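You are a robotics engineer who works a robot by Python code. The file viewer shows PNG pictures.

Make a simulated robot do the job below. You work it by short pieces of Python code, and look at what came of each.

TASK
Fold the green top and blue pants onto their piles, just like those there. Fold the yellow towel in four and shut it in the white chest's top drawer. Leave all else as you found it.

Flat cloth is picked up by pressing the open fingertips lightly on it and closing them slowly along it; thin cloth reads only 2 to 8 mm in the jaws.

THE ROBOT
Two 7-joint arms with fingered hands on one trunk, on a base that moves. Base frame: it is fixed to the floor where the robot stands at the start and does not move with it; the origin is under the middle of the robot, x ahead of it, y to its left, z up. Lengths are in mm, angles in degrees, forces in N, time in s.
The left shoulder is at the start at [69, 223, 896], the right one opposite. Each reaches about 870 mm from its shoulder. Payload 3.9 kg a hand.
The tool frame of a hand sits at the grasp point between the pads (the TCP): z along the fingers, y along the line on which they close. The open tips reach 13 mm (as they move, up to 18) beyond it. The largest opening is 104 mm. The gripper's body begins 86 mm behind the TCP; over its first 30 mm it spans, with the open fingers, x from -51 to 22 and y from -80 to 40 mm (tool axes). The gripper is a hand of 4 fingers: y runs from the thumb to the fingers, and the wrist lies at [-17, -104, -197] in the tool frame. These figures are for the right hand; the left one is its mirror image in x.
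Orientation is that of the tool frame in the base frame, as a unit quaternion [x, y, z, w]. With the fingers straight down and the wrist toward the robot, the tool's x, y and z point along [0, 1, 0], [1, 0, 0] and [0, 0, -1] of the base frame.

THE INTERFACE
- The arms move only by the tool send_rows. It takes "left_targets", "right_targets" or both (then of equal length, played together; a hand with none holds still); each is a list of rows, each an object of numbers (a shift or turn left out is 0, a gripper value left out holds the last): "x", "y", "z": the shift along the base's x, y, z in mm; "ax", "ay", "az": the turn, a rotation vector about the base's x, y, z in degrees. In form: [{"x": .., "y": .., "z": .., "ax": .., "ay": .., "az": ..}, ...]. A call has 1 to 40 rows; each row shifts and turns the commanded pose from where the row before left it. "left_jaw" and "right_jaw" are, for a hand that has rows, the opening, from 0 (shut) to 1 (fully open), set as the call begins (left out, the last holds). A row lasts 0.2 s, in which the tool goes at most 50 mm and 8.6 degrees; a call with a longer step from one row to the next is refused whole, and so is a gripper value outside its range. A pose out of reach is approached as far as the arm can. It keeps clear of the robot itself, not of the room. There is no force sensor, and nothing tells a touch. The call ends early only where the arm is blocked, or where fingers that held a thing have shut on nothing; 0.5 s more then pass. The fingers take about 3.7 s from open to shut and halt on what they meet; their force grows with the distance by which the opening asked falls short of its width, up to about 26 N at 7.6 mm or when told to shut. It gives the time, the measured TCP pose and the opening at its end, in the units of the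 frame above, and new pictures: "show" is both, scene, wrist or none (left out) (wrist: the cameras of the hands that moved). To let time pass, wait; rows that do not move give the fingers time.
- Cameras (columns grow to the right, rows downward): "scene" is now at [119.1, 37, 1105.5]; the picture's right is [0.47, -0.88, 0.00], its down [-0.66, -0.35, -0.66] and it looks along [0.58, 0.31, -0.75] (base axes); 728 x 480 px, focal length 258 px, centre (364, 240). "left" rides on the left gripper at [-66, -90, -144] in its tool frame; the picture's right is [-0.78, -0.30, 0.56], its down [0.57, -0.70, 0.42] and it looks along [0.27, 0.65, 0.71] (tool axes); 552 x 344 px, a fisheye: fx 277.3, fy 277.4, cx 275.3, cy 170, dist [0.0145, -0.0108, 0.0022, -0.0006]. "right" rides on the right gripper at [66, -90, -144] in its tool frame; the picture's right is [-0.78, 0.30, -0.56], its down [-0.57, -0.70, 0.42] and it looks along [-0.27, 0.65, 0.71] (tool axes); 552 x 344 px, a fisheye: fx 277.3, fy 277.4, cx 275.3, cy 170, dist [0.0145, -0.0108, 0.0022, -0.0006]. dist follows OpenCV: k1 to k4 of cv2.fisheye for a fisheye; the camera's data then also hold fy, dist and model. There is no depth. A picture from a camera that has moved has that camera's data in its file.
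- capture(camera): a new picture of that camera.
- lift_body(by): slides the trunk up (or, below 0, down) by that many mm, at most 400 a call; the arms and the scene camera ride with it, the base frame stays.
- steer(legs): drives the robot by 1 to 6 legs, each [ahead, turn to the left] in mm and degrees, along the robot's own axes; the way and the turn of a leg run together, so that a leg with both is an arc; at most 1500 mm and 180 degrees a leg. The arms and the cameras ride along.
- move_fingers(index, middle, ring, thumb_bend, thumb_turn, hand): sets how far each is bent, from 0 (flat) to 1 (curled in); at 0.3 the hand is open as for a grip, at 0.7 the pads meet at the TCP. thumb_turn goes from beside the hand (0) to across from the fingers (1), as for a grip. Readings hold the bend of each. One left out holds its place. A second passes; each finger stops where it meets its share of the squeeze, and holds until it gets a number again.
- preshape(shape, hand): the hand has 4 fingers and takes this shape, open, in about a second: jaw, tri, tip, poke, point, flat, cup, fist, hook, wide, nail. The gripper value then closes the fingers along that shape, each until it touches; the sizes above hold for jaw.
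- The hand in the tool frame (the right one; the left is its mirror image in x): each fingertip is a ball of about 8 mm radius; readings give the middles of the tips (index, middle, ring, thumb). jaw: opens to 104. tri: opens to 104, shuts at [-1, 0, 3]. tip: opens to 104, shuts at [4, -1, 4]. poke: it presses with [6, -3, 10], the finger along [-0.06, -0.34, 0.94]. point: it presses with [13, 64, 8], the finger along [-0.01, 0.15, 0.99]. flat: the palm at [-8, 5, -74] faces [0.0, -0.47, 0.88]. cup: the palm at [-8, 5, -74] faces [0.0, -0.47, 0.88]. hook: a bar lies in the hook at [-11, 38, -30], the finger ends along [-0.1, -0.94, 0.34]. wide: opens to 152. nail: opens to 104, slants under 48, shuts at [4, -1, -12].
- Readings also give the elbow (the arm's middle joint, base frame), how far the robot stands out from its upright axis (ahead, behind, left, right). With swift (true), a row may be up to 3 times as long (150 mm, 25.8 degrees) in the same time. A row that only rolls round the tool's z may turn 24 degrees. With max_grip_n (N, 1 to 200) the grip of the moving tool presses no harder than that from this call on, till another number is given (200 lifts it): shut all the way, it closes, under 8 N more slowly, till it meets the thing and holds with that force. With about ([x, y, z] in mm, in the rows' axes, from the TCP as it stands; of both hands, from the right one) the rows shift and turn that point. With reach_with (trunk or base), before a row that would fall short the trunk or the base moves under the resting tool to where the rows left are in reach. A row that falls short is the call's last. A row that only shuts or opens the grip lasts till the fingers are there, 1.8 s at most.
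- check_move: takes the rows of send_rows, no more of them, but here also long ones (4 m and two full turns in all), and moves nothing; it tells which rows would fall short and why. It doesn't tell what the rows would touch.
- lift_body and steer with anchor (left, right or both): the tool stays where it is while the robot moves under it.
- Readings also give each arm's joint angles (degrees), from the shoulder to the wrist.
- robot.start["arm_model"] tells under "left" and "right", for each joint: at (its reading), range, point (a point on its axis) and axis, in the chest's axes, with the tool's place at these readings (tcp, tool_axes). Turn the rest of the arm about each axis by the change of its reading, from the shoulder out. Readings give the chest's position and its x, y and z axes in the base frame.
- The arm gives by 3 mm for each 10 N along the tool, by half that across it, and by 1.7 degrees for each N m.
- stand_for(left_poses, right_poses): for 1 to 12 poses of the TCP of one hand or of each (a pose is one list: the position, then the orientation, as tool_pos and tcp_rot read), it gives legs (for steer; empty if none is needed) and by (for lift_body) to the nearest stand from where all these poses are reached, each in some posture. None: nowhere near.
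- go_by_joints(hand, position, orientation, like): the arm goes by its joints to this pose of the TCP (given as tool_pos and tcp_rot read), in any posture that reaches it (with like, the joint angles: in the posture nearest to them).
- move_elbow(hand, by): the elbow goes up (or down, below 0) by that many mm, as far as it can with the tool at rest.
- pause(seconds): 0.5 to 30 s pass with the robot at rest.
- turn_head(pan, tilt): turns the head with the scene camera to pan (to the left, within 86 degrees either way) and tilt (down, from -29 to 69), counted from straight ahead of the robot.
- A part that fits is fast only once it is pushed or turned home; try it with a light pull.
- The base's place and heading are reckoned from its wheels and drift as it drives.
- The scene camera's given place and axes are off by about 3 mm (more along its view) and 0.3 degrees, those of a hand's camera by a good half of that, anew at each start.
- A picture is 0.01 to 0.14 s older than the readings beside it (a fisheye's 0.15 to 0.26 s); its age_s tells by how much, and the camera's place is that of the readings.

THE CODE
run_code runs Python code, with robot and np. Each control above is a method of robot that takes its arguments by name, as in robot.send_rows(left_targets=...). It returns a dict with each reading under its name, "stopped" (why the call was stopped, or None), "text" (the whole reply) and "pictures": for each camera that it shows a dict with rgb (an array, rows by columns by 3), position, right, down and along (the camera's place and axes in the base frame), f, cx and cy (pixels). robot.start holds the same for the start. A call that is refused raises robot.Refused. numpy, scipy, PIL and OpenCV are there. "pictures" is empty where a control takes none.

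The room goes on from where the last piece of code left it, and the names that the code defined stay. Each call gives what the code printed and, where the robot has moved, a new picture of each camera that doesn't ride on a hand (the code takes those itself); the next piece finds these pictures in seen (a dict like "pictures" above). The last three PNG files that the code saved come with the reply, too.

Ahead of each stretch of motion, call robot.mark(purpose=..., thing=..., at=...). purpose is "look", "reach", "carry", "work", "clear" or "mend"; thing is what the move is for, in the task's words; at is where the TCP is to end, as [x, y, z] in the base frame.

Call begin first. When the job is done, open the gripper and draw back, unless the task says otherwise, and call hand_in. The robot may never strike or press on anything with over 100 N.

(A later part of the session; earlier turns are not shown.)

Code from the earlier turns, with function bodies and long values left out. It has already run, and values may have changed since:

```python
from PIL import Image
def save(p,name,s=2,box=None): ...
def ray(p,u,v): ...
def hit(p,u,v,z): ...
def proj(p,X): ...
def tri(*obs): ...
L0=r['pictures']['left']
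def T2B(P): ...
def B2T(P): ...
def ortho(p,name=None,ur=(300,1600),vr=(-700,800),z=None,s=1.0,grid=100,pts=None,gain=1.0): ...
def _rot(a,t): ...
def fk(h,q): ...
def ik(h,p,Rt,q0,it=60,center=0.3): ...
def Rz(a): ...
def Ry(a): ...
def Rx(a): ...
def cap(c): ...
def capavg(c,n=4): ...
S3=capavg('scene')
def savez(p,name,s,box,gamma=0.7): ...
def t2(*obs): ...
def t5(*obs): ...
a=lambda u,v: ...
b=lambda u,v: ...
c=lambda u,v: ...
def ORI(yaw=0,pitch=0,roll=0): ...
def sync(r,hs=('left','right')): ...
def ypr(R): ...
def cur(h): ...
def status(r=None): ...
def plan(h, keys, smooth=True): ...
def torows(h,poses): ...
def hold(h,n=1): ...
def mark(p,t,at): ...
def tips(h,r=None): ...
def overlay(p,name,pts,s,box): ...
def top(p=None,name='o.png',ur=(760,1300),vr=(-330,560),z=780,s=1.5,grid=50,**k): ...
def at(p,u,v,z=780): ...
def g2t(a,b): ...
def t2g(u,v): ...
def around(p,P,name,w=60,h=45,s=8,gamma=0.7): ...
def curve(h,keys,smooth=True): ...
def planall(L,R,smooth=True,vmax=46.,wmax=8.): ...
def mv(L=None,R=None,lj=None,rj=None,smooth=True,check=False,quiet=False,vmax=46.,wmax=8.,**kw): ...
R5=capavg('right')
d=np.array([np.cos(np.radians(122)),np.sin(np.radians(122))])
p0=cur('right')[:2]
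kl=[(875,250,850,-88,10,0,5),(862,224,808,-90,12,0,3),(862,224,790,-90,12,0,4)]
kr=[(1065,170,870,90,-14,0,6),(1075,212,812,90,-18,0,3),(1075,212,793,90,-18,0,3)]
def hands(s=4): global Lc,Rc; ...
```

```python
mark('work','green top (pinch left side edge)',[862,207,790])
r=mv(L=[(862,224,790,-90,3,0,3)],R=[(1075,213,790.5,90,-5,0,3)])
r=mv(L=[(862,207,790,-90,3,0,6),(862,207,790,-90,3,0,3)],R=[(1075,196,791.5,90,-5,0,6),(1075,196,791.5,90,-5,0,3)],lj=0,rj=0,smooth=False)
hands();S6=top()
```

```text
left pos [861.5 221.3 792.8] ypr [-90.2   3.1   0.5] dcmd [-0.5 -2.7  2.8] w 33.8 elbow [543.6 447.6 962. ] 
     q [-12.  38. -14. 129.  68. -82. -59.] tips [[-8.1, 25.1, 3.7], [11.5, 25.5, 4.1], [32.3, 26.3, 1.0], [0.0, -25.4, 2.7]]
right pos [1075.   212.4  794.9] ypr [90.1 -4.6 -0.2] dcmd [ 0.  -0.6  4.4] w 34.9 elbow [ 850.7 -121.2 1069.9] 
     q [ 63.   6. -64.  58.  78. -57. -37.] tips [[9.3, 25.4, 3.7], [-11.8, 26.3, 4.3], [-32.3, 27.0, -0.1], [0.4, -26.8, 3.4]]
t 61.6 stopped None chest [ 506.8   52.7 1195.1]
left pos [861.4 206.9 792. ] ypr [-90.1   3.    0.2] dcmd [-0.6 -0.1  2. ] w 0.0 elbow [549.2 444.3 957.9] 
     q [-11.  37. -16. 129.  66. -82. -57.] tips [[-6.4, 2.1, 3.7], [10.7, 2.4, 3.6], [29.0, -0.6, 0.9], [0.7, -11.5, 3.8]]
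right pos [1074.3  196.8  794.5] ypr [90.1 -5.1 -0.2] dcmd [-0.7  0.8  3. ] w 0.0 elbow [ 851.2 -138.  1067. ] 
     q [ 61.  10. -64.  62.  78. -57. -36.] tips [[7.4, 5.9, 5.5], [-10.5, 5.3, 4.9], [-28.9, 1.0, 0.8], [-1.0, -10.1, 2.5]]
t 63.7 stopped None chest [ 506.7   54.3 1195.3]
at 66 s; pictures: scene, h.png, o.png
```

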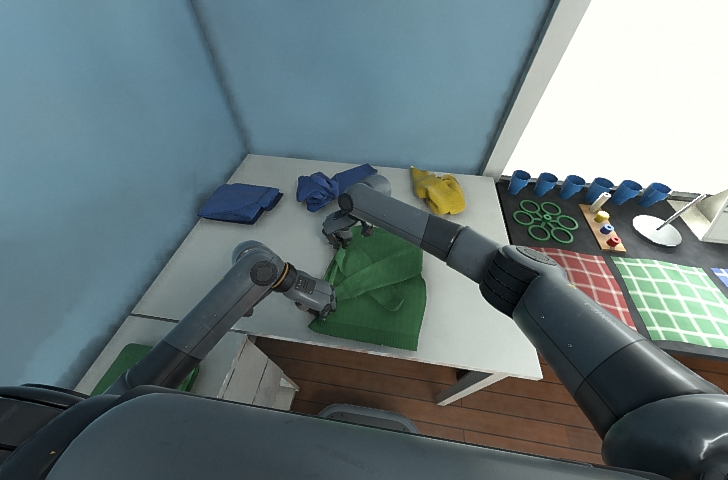

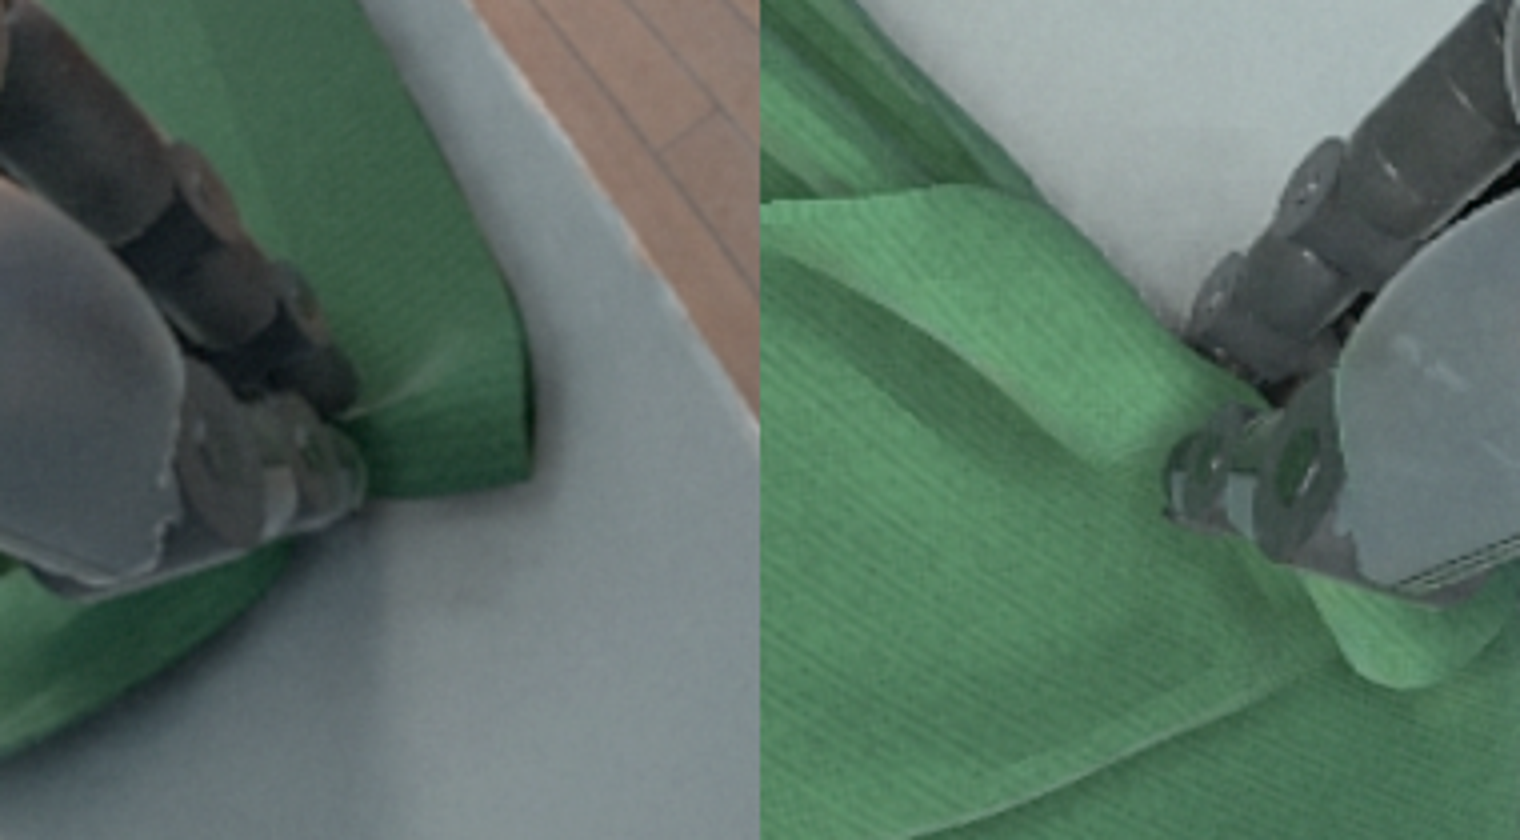

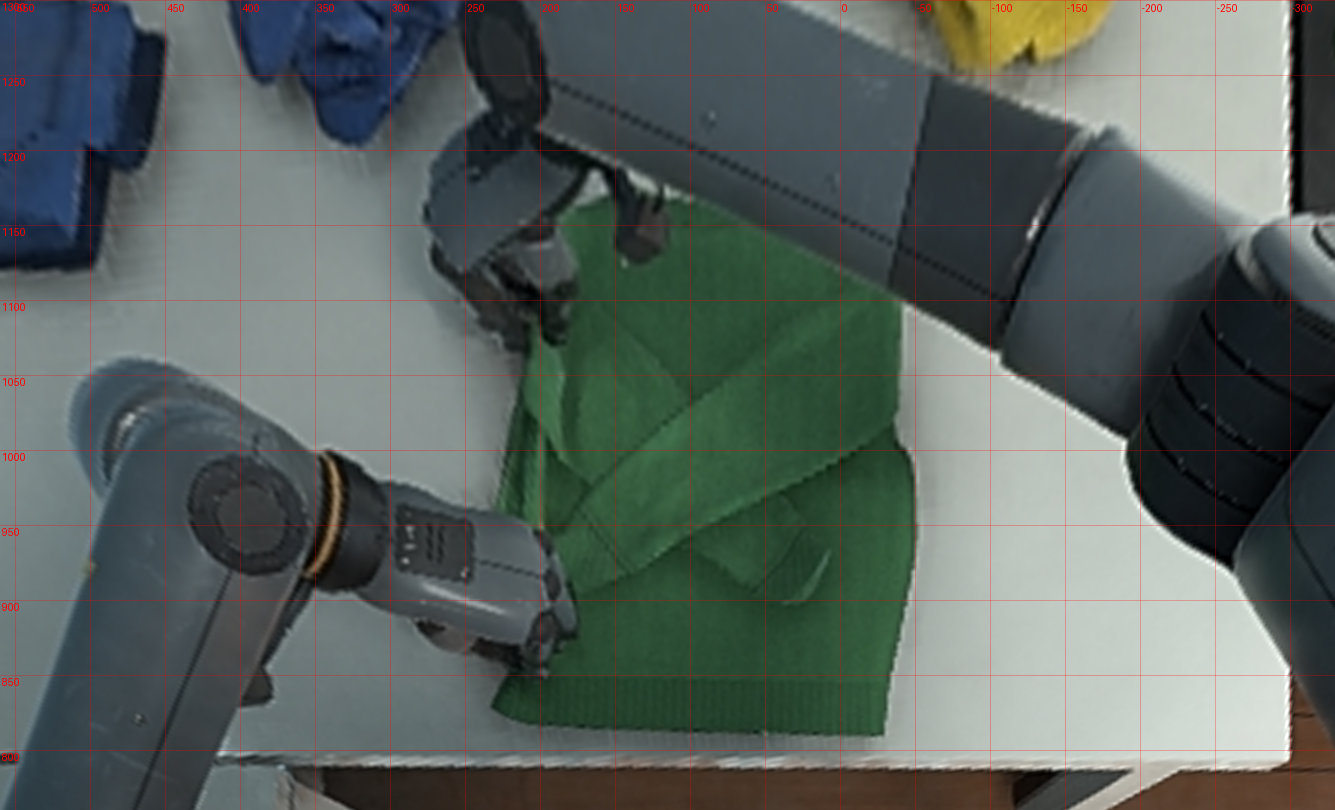

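```python
mark('work','green top (turn left side in)',[862,180,832])
r=mv(L=[(860,203,820,-90,-8,0,3),(858,180,834,-90,-25,0,3)],R=[(1077,194,818,90,8,0,3),(1079,178,832,90,25,0,3)])
hands();S6=top();save(Lc,'l.png')
```

```text
left pos [857.  179.1 833.4] ypr [-90.1 -24.8  -0. ] dcmd [-1.  -0.9 -0.6] w 0.0 elbow [638.3 432.3 957.1] 
     q [   8.   36.  -39.  135.   42. -101.  -29.] tips [[-6.8, 1.1, 3.6], [11.7, 4.3, 5.0], [29.0, -0.6, 0.9], [2.4, -5.6, 1.7]]
right pos [1078.9  178.5  832.3] ypr [90.  24.8 -0.2] dcmd [-0.1  0.5  0.3] w 0.0 elbow [ 817.9 -210.9 1022. ] 
     q [ 46.  20. -47.  73.  97. -51. -61.] tips [[7.4, 5.9, 5.5], [-10.9, 5.8, 6.1], [-28.9, 1.0, 0.8], [-2.3, -7.6, 2.4]]
t 68.7 stopped None chest [ 508.1   54.6 1195.6]
at 69 s; pictures: scene, h.png, o.png, l.png
```

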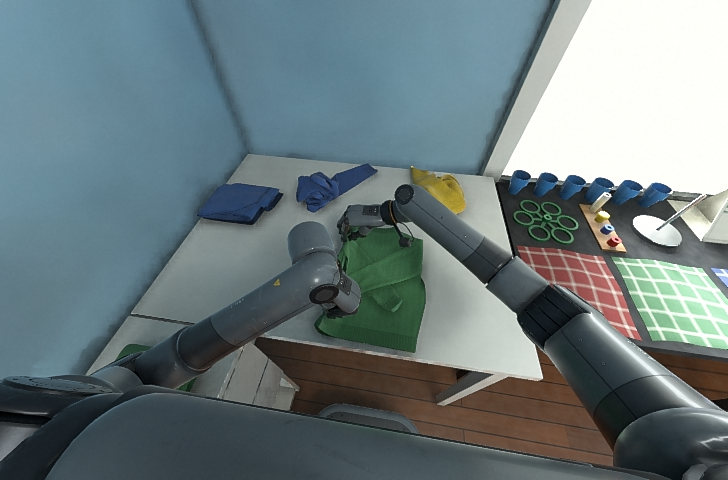

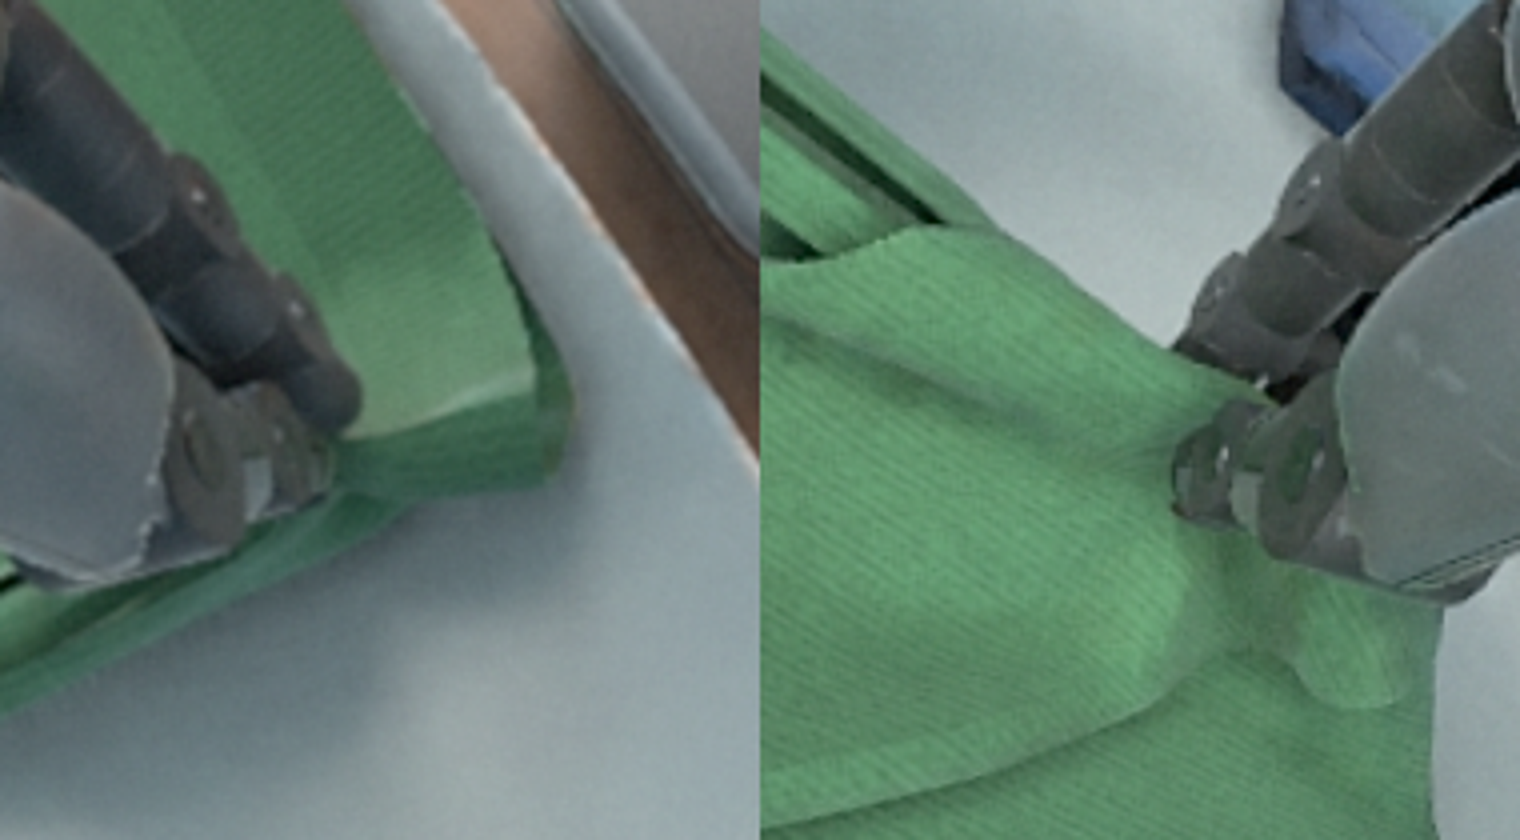

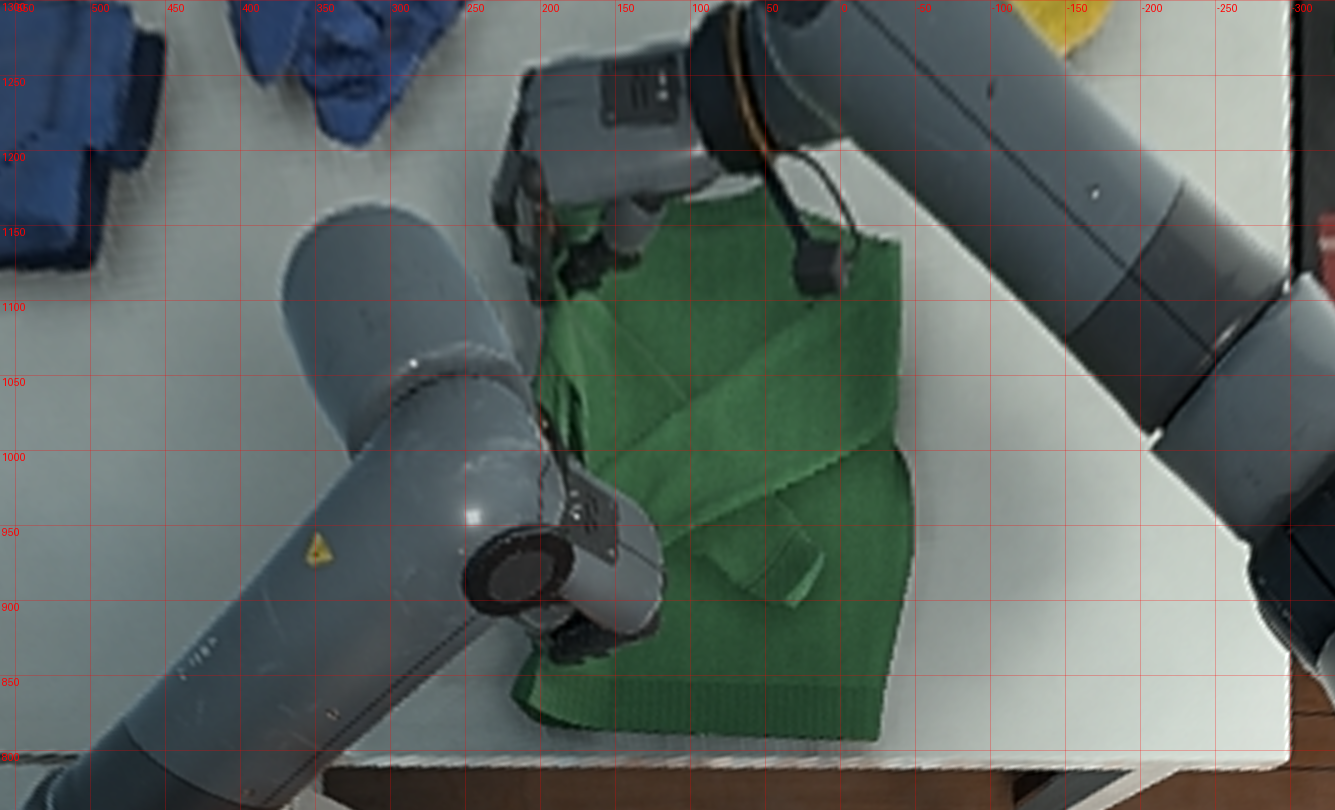

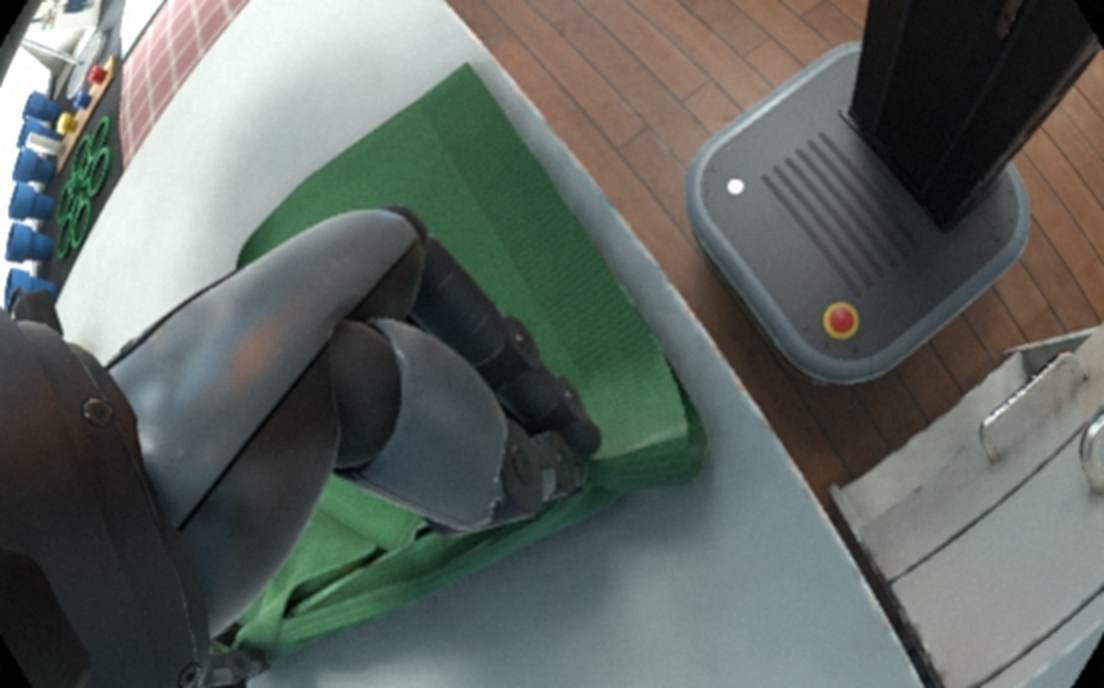

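```python
mark('work','green top (turn left side in)',[858,135,815])
r=mv(L=[(858,155,830,-90,-30,0,2),(858,135,816,-90,-30,0,3)],R=[(1080,160,830,90,32,0,2),(1080,146,820,90,34,0,3)])
hands();S6=top();save(Lc,'l.png')
```

```text
left pos [857.  135.  816.2] ypr [-90.1 -30.    0.1] dcmd [-1.   0.   0.2] w 0.0 elbow [669.1 397.1 946.1] 
     q [  14.   30.  -50.  128.   34. -104.  -23.] tips [[-6.8, 1.1, 3.6], [11.7, 4.3, 5.0], [29.0, -0.6, 0.9], [2.4, -5.6, 1.7]]
right pos [1079.5  146.3  820. ] ypr [89.8 33.8  0.1] dcmd [-0.5  0.3  0. ] w 0.0 elbow [ 797.1 -221.2 1001.1] 
     q [ 40.  20. -39.  70. 106. -55. -75.] tips [[7.4, 5.9, 5.5], [-10.9, 5.8, 6.1], [-28.9, 1.0, 0.8], [-2.3, -7.6, 2.4]]
t 71.0 stopped None chest [ 508.1   54.4 1195.2]
at 71 s; pictures: scene, h.png, o.png, l.png
```

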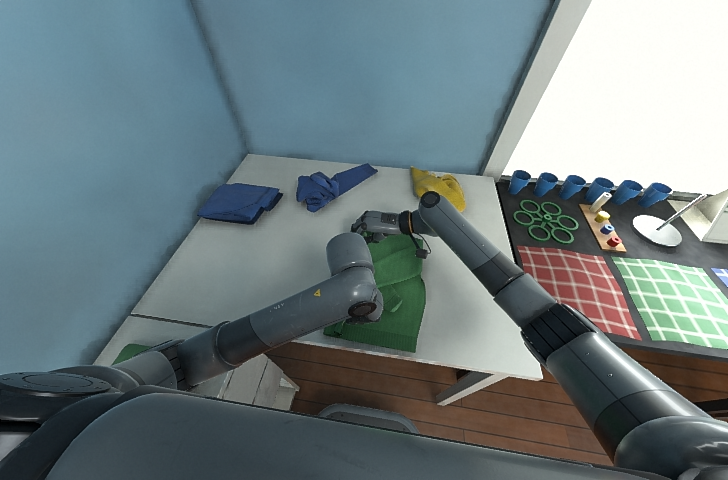

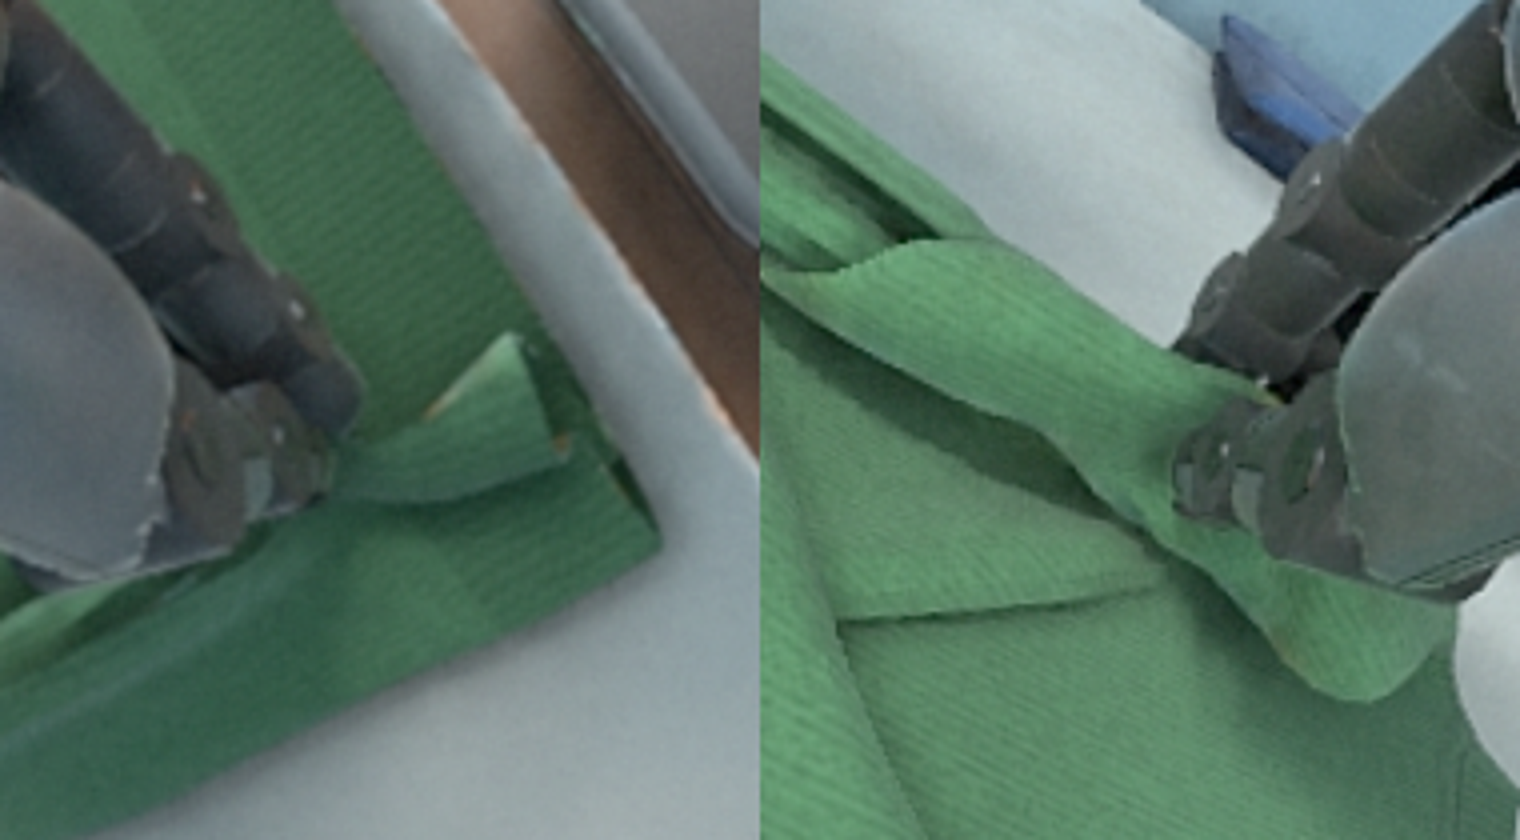

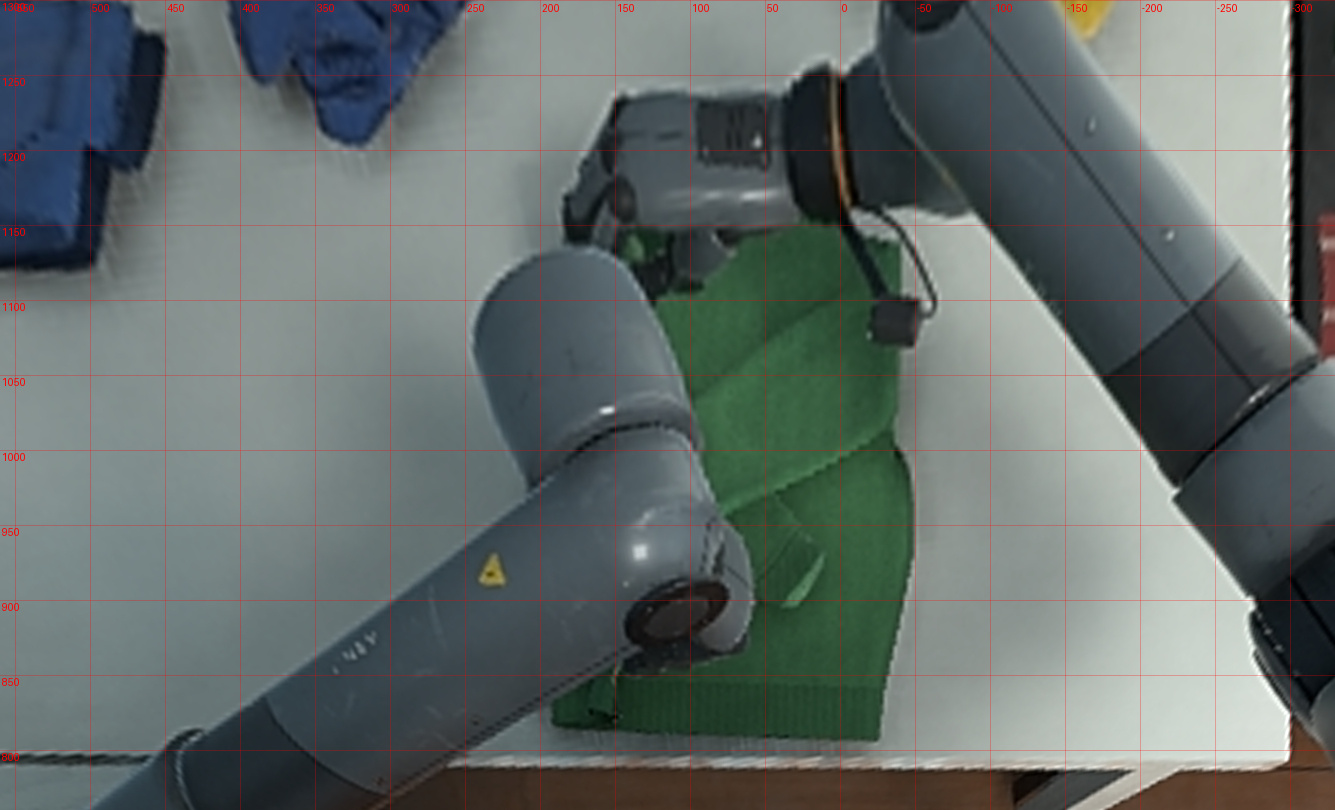

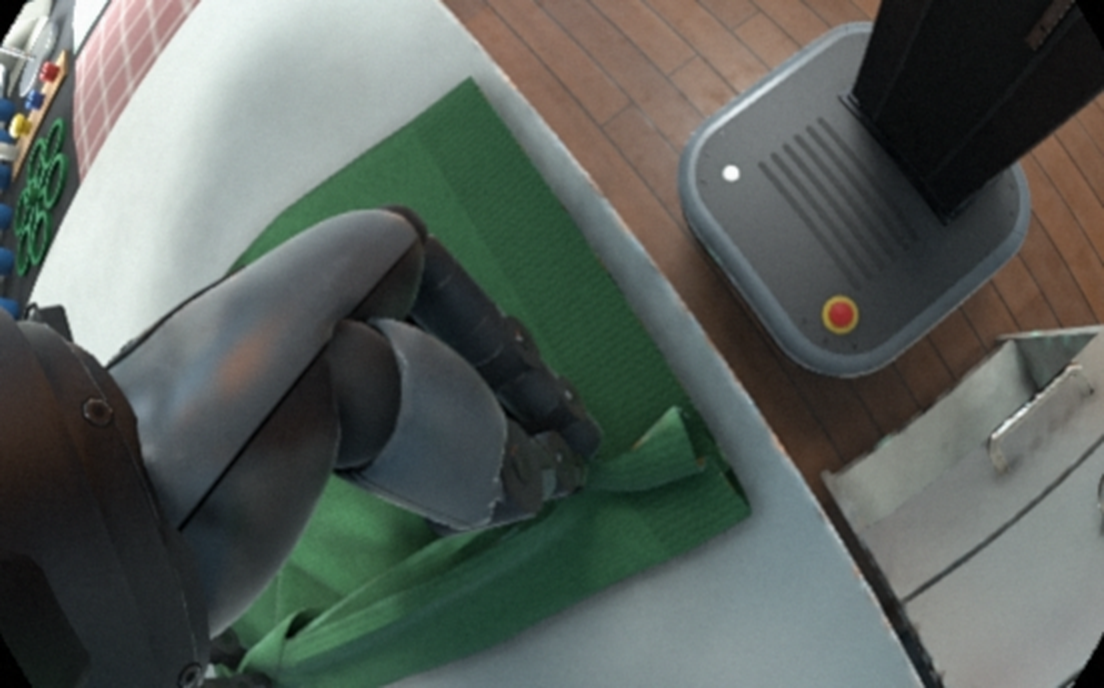

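```python
kw=dict(ur=(780,1220),vr=(-60,300),z=782,s=2,grid=50,gain=1.3)
ortho(Lc,'a.png',**kw);ortho(Rc,'b.png',**kw)
def side(*fs,out='c.png'):
    ims=[Image.open(f) for f in fs];I=Image.new('RGB',(sum(i.width for i in ims),max(i.height for i in ims)));x=0
    for i in ims:I.paste(i,(x,0));x+=i.width
    I.save(out)
    import os
    for f in fs: os.remove(f)
side('a.png','b.png');save(Rc,'r.png')
```

```text
at 71 s; pictures: c.png, r.png
```

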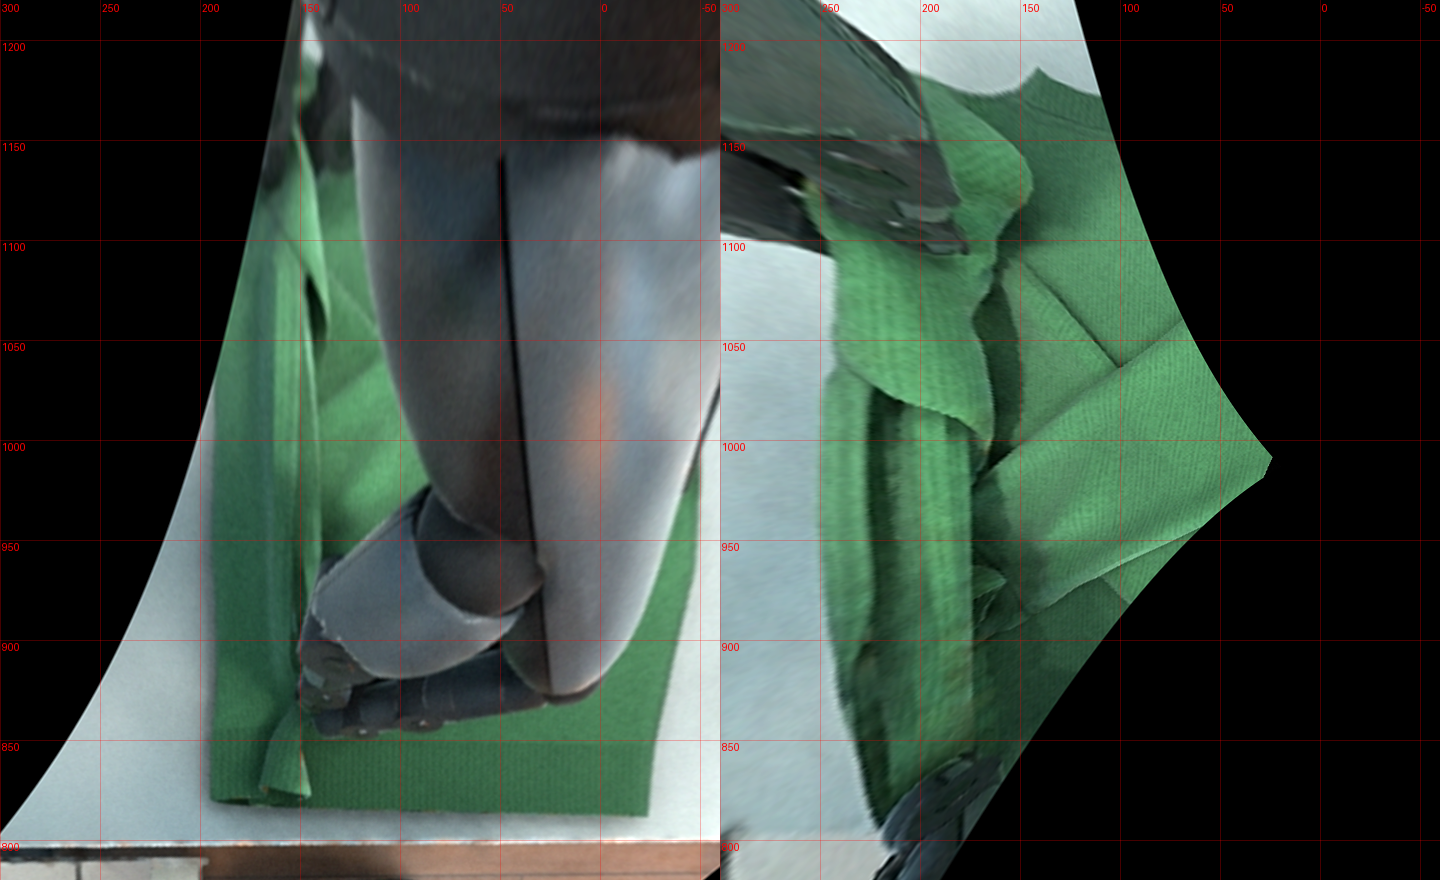

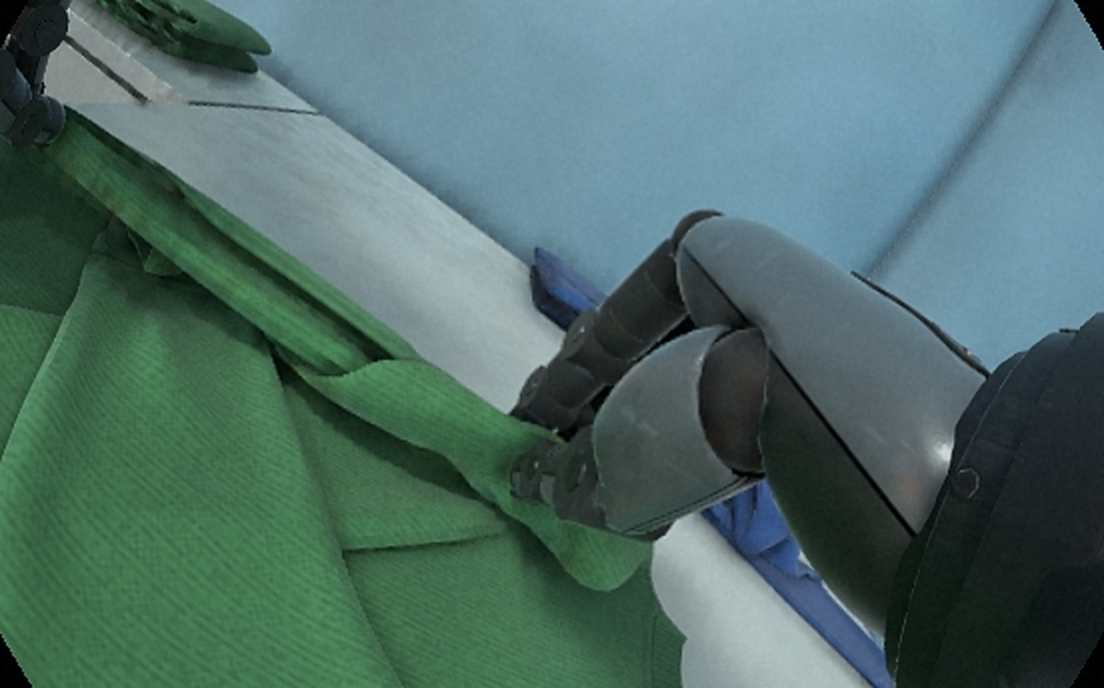

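```python
mark('work','green top (turn left side in)',[858,132,806])
r=mv(L=[(857,131,807,-90,-24,0,2)],R=[(1080,142,812,90,30,0,2)],quiet=True)
mark('clear','green top',[860,110,860])
r=mv(L=[(857,129,810,-90,-18,0,3),(857,120,822,-90,-12,0,2),(860,118,860,-90,-5,0,2)],R=[(1080,138,814,90,24,0,3),(1080,126,824,90,16,0,2),(1078,115,862,90,8,0,2)],lj=0.3,rj=0.3,quiet=True)
r=mv(L=[(900,330,900,-85,0,0,6)],R=[(980,-110,900,90,0,0,6)],lj=0.34,rj=0.34)
S6=top();Lc=capavg('left');Rc=capavg('right');save(Lc,'l.png');save(Rc,'r.png')
```

```text
left pos [899.7 330.  900.4] ypr [-85.1   0.1   0.2] dcmd [-0.3  0.   0.4] w 34.9 elbow [572.8 485.6 991.9] 
     q [ -7.  45.   9. 129.  85. -96. -54.] tips [[-8.5, 24.9, 4.7], [10.9, 26.3, 3.9], [31.9, 25.5, -0.6], [-0.5, -25.9, 3.1]]
right pos [ 979.3 -110.2  899.8] ypr [89.9  0.  -0.2] dcmd [-0.7 -0.2 -0.2] w 33.8 elbow [ 710.  -420.5 1123.2] 
     q [ 32.  71. -38. 120. 100. -64. -46.] tips [[9.3, 24.6, 4.3], [-10.8, 24.7, 4.0], [-32.1, 25.9, 0.1], [-0.1, -25.4, 3.3]]
t 75.4 stopped None chest [ 508.4   54.4 1195.2]
at 75 s; pictures: scene, o.png, l.png, r.png
```

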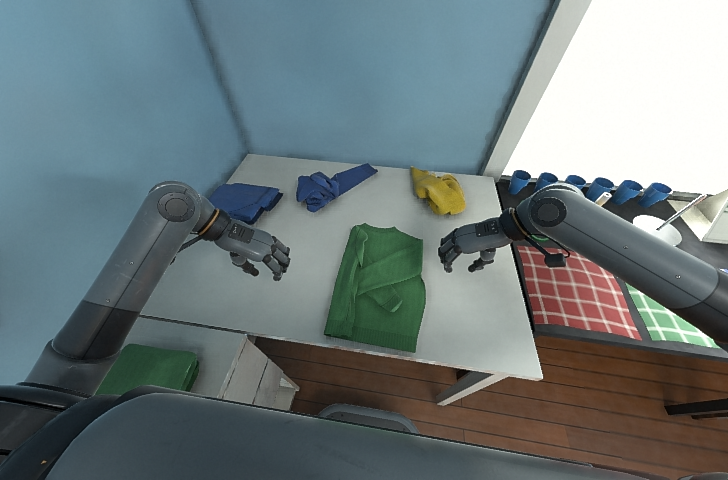

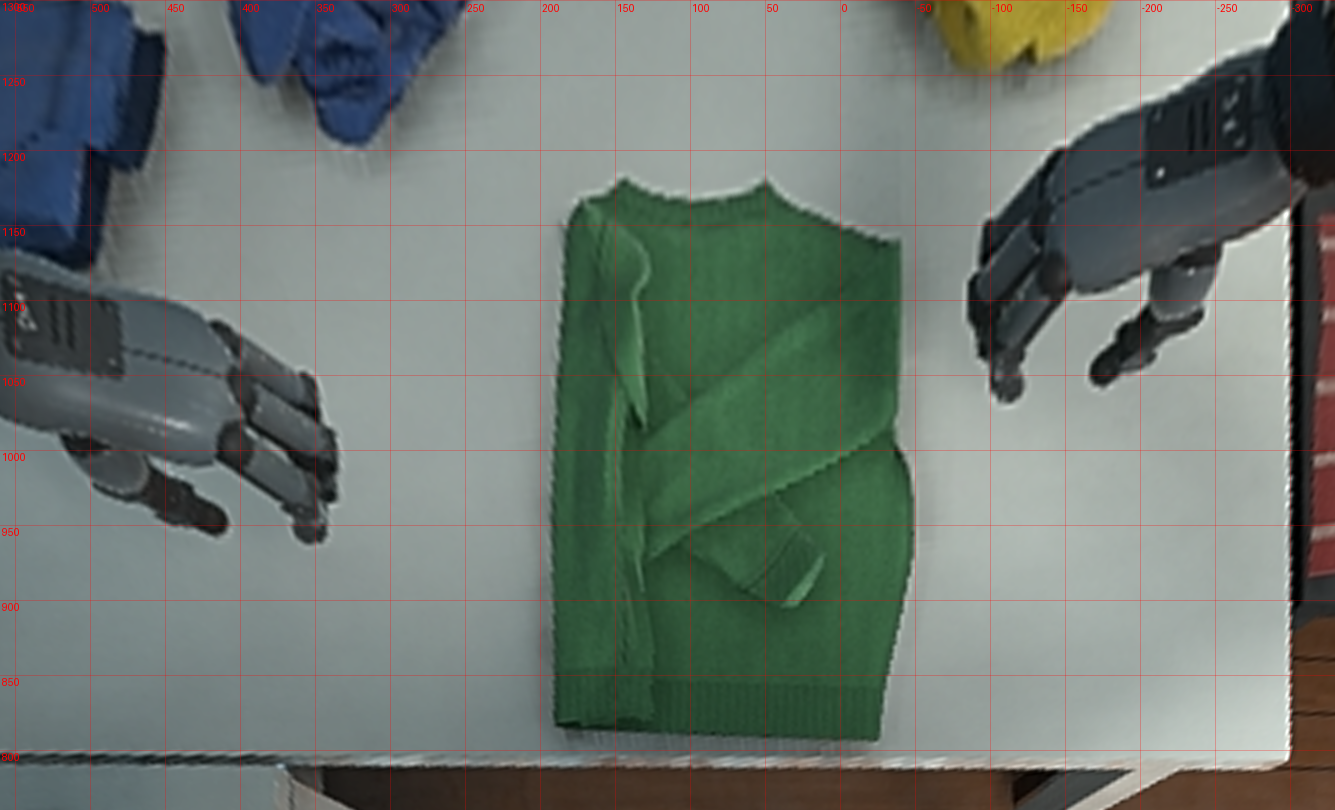

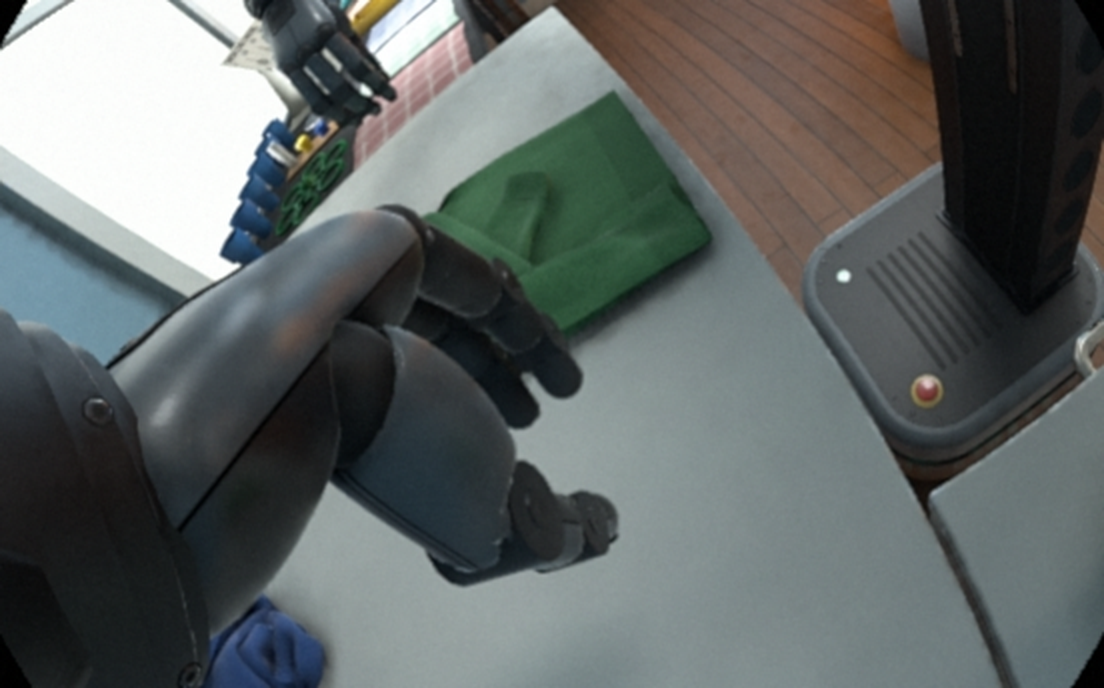

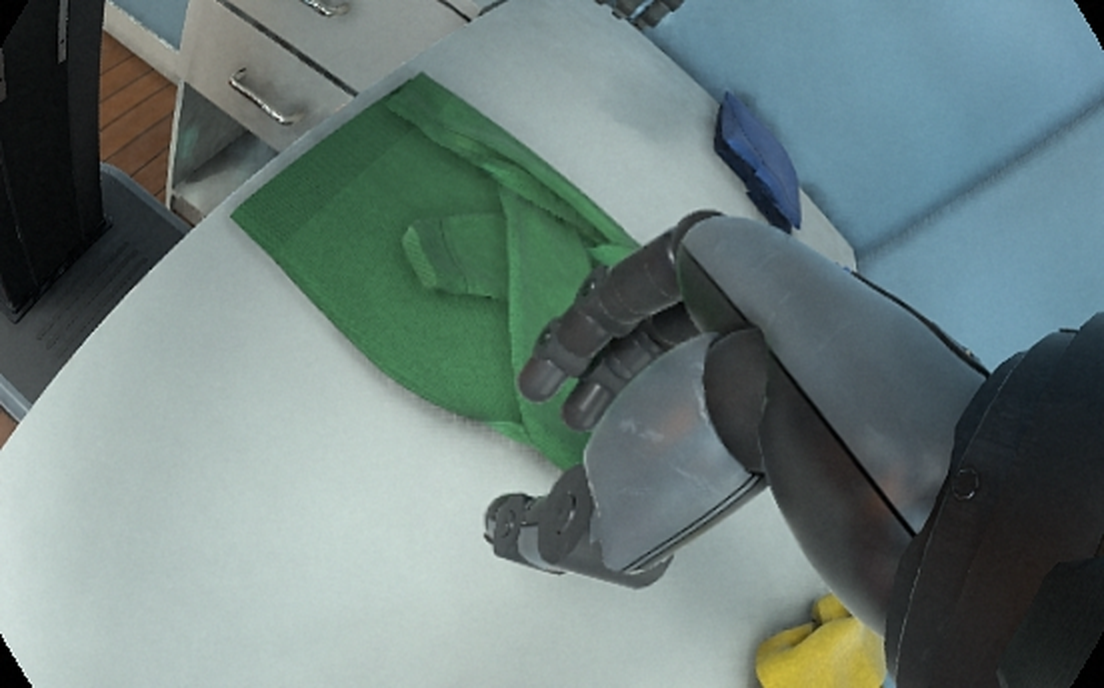

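```python
mark('reach','green top (right side edge)',[855,-19,791])
kr=[(865,-40,850,90,3,0,5),(855,-19,808,90,3,0,3),(855,-19,791.5,90,3,0,4)]
kl=[(1060,60,880,-90,-3,0,6),(1074,-23,815,-90,-5,0,3),(1074,-24,791.5,-90,-5,0,3)]
mv(L=kl,R=kr,check=True)
r=mv(L=kl,R=kr)
hands();print(B2T(tips('left')),B2T(tips('right')))
```

```text
rows 14 | every row is in reach
left fingertips at the last pose, as now bent (base frame): [[976.0, -427.0, 785.0], [995.0, -435.0, 785.0], [1014.0, -443.0, 789.0], [1003.0, -383.0, 791.0]]
right fingertips at the last pose, as now bent (base frame): [[792.0, -297.0, 789.0], [810.0, -304.0, 789.0], [830.0, -311.0, 793.0], [782.0, -348.0, 787.0]]
left pos [1073.2  -24.7  793.2] ypr [-90.2  -5.1   0.2] dcmd [-0.8 -0.7  1.7] w 35.1 elbow [ 817.5  283.9 1019.2] 
     q [ 48.  12. -49.  71.  64. -69. -41.] tips [[-8.5, 24.9, 4.7], [11.6, 24.6, 4.0], [31.9, 25.5, -0.6], [-0.5, -25.9, 3.1]]
right pos [854.8 -18.8 794.3] ypr [89.9  2.8 -0.1] dcmd [-0.2  0.2  2.8] w 34.6 elbow [ 668.8 -410.6 1060. ] 
     q [ 17.  63. -54. 133.  67. -48. -31.] tips [[9.3, 24.6, 4.3], [-10.8, 24.7, 4.0], [-32.1, 25.9, 0.1], [-0.1, -25.4, 3.3]]
t 78.5 stopped None chest [ 507.    54.7 1195.4]
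[[1064.7  -49.1  786.3]
 [1084.8  -48.9  787.1]
 [1105.   -50.3  791.7]
 [1072.9    1.3  792.4]] [[845.6   6.  791.2]
 [865.7   6.  791.5]
 [887.    7.  795.5]
 [854.9 -44.  789.8]]
at 79 s; pictures: scene, h.png
```

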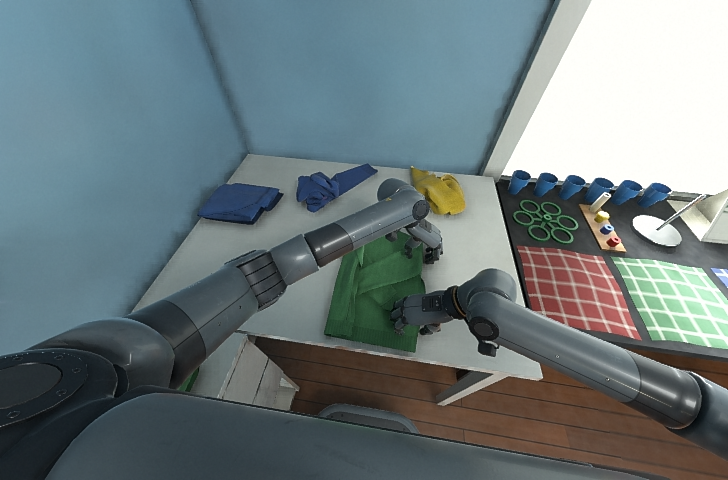

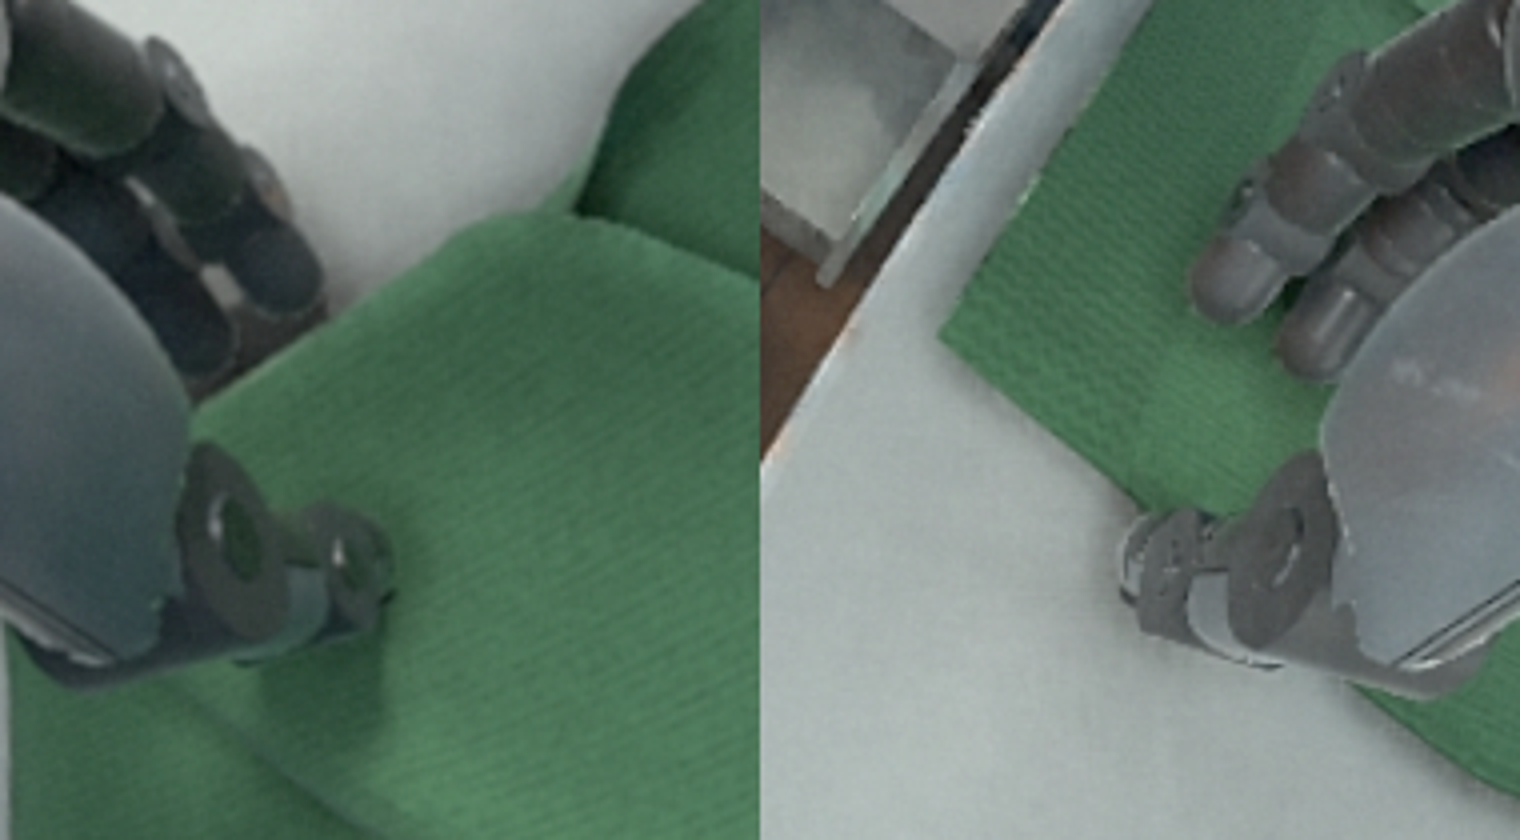

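```python
mark('work','green top (turn right side in)',[855,62,818])
r=mv(R=[(855,-2,791,90,3,0,6),(855,-2,791,90,3,0,3)],L=[(1074,-7,790.5,-90,-5,0,6),(1074,-7,790.5,-90,-5,0,3)],lj=0,rj=0,smooth=False)
r=mv(R=[(853,2,820,90,-8,0,3),(851,24,834,90,-25,0,3),(851,46,830,90,-30,0,2),(851,64,817,90,-30,0,3)],L=[(1076,-5,818,-90,8,0,3),(1078,12,832,-90,25,0,3),(1079,34,830,-90,32,0,2),(1079,52,820,-90,34,0,3)])
hands();S6=top()
kw=dict(ur=(780,1220),vr=(-100,260),z=782,s=2,grid=50,gain=1.3)
ortho(Lc,'a.png',**kw);ortho(Rc,'b.png',**kw);side('a.png','b.png')
```

```text
left pos [1072.3   -8.2  793.4] ypr [-90.1  -5.2   0.2] dcmd [-1.7 -1.2  2.9] w 0.0 elbow [ 814.9  296.7 1015.9] 
     q [ 47.  14. -48.  74.  64. -70. -42.] tips [[-7.1, 4.5, 3.9], [10.5, 4.3, 5.4], [29.6, 0.9, 0.9], [0.9, -10.0, 4.0]]
right pos [854.2  -1.3 794.6] ypr [90.   3.1 -0.2] dcmd [-0.8  0.7  3.6] w 0.0 elbow [ 674.5 -401.  1047.9] 
     q [ 18.  60. -56. 133.  64. -49. -29.] tips [[6.6, 1.1, 3.4], [-10.8, 1.7, 3.8], [-29.7, 0.1, 0.5], [-0.9, -9.3, 3.1]]
t 80.8 stopped None chest [ 506.6   54.7 1195.3]
left pos [1078.1   51.6  820. ] ypr [-90.   34.1   0. ] dcmd [-0.9 -0.4  0. ] w 0.0 elbow [760.  347.4 975.2] 
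     q [ 31.  20. -22.  74.  97. -70. -77.] tips [[-7.1, 4.0, 5.0], [10.5, 4.3, 5.4], [29.6, 0.9, 0.9], [0.9, -10.0, 4.0]]
right pos [850.8  63.7 817.3] ypr [ 89.7 -29.9  -0.3] dcmd [-0.2 -0.3  0.3] w 0.0 elbow [ 794.4 -272.4 1019.1] 
     q [ 43.  32. -72. 123.  49. -90.   2.] tips [[6.9, 4.5, 3.5], [-11.0, 4.6, 5.2], [-30.4, 4.3, -0.6], [-2.5, -5.9, 0.3]]
t 83.6 stopped None chest [ 508.    54.5 1195.3]
at 84 s; pictures: scene, h.png, o.png, c.png
```

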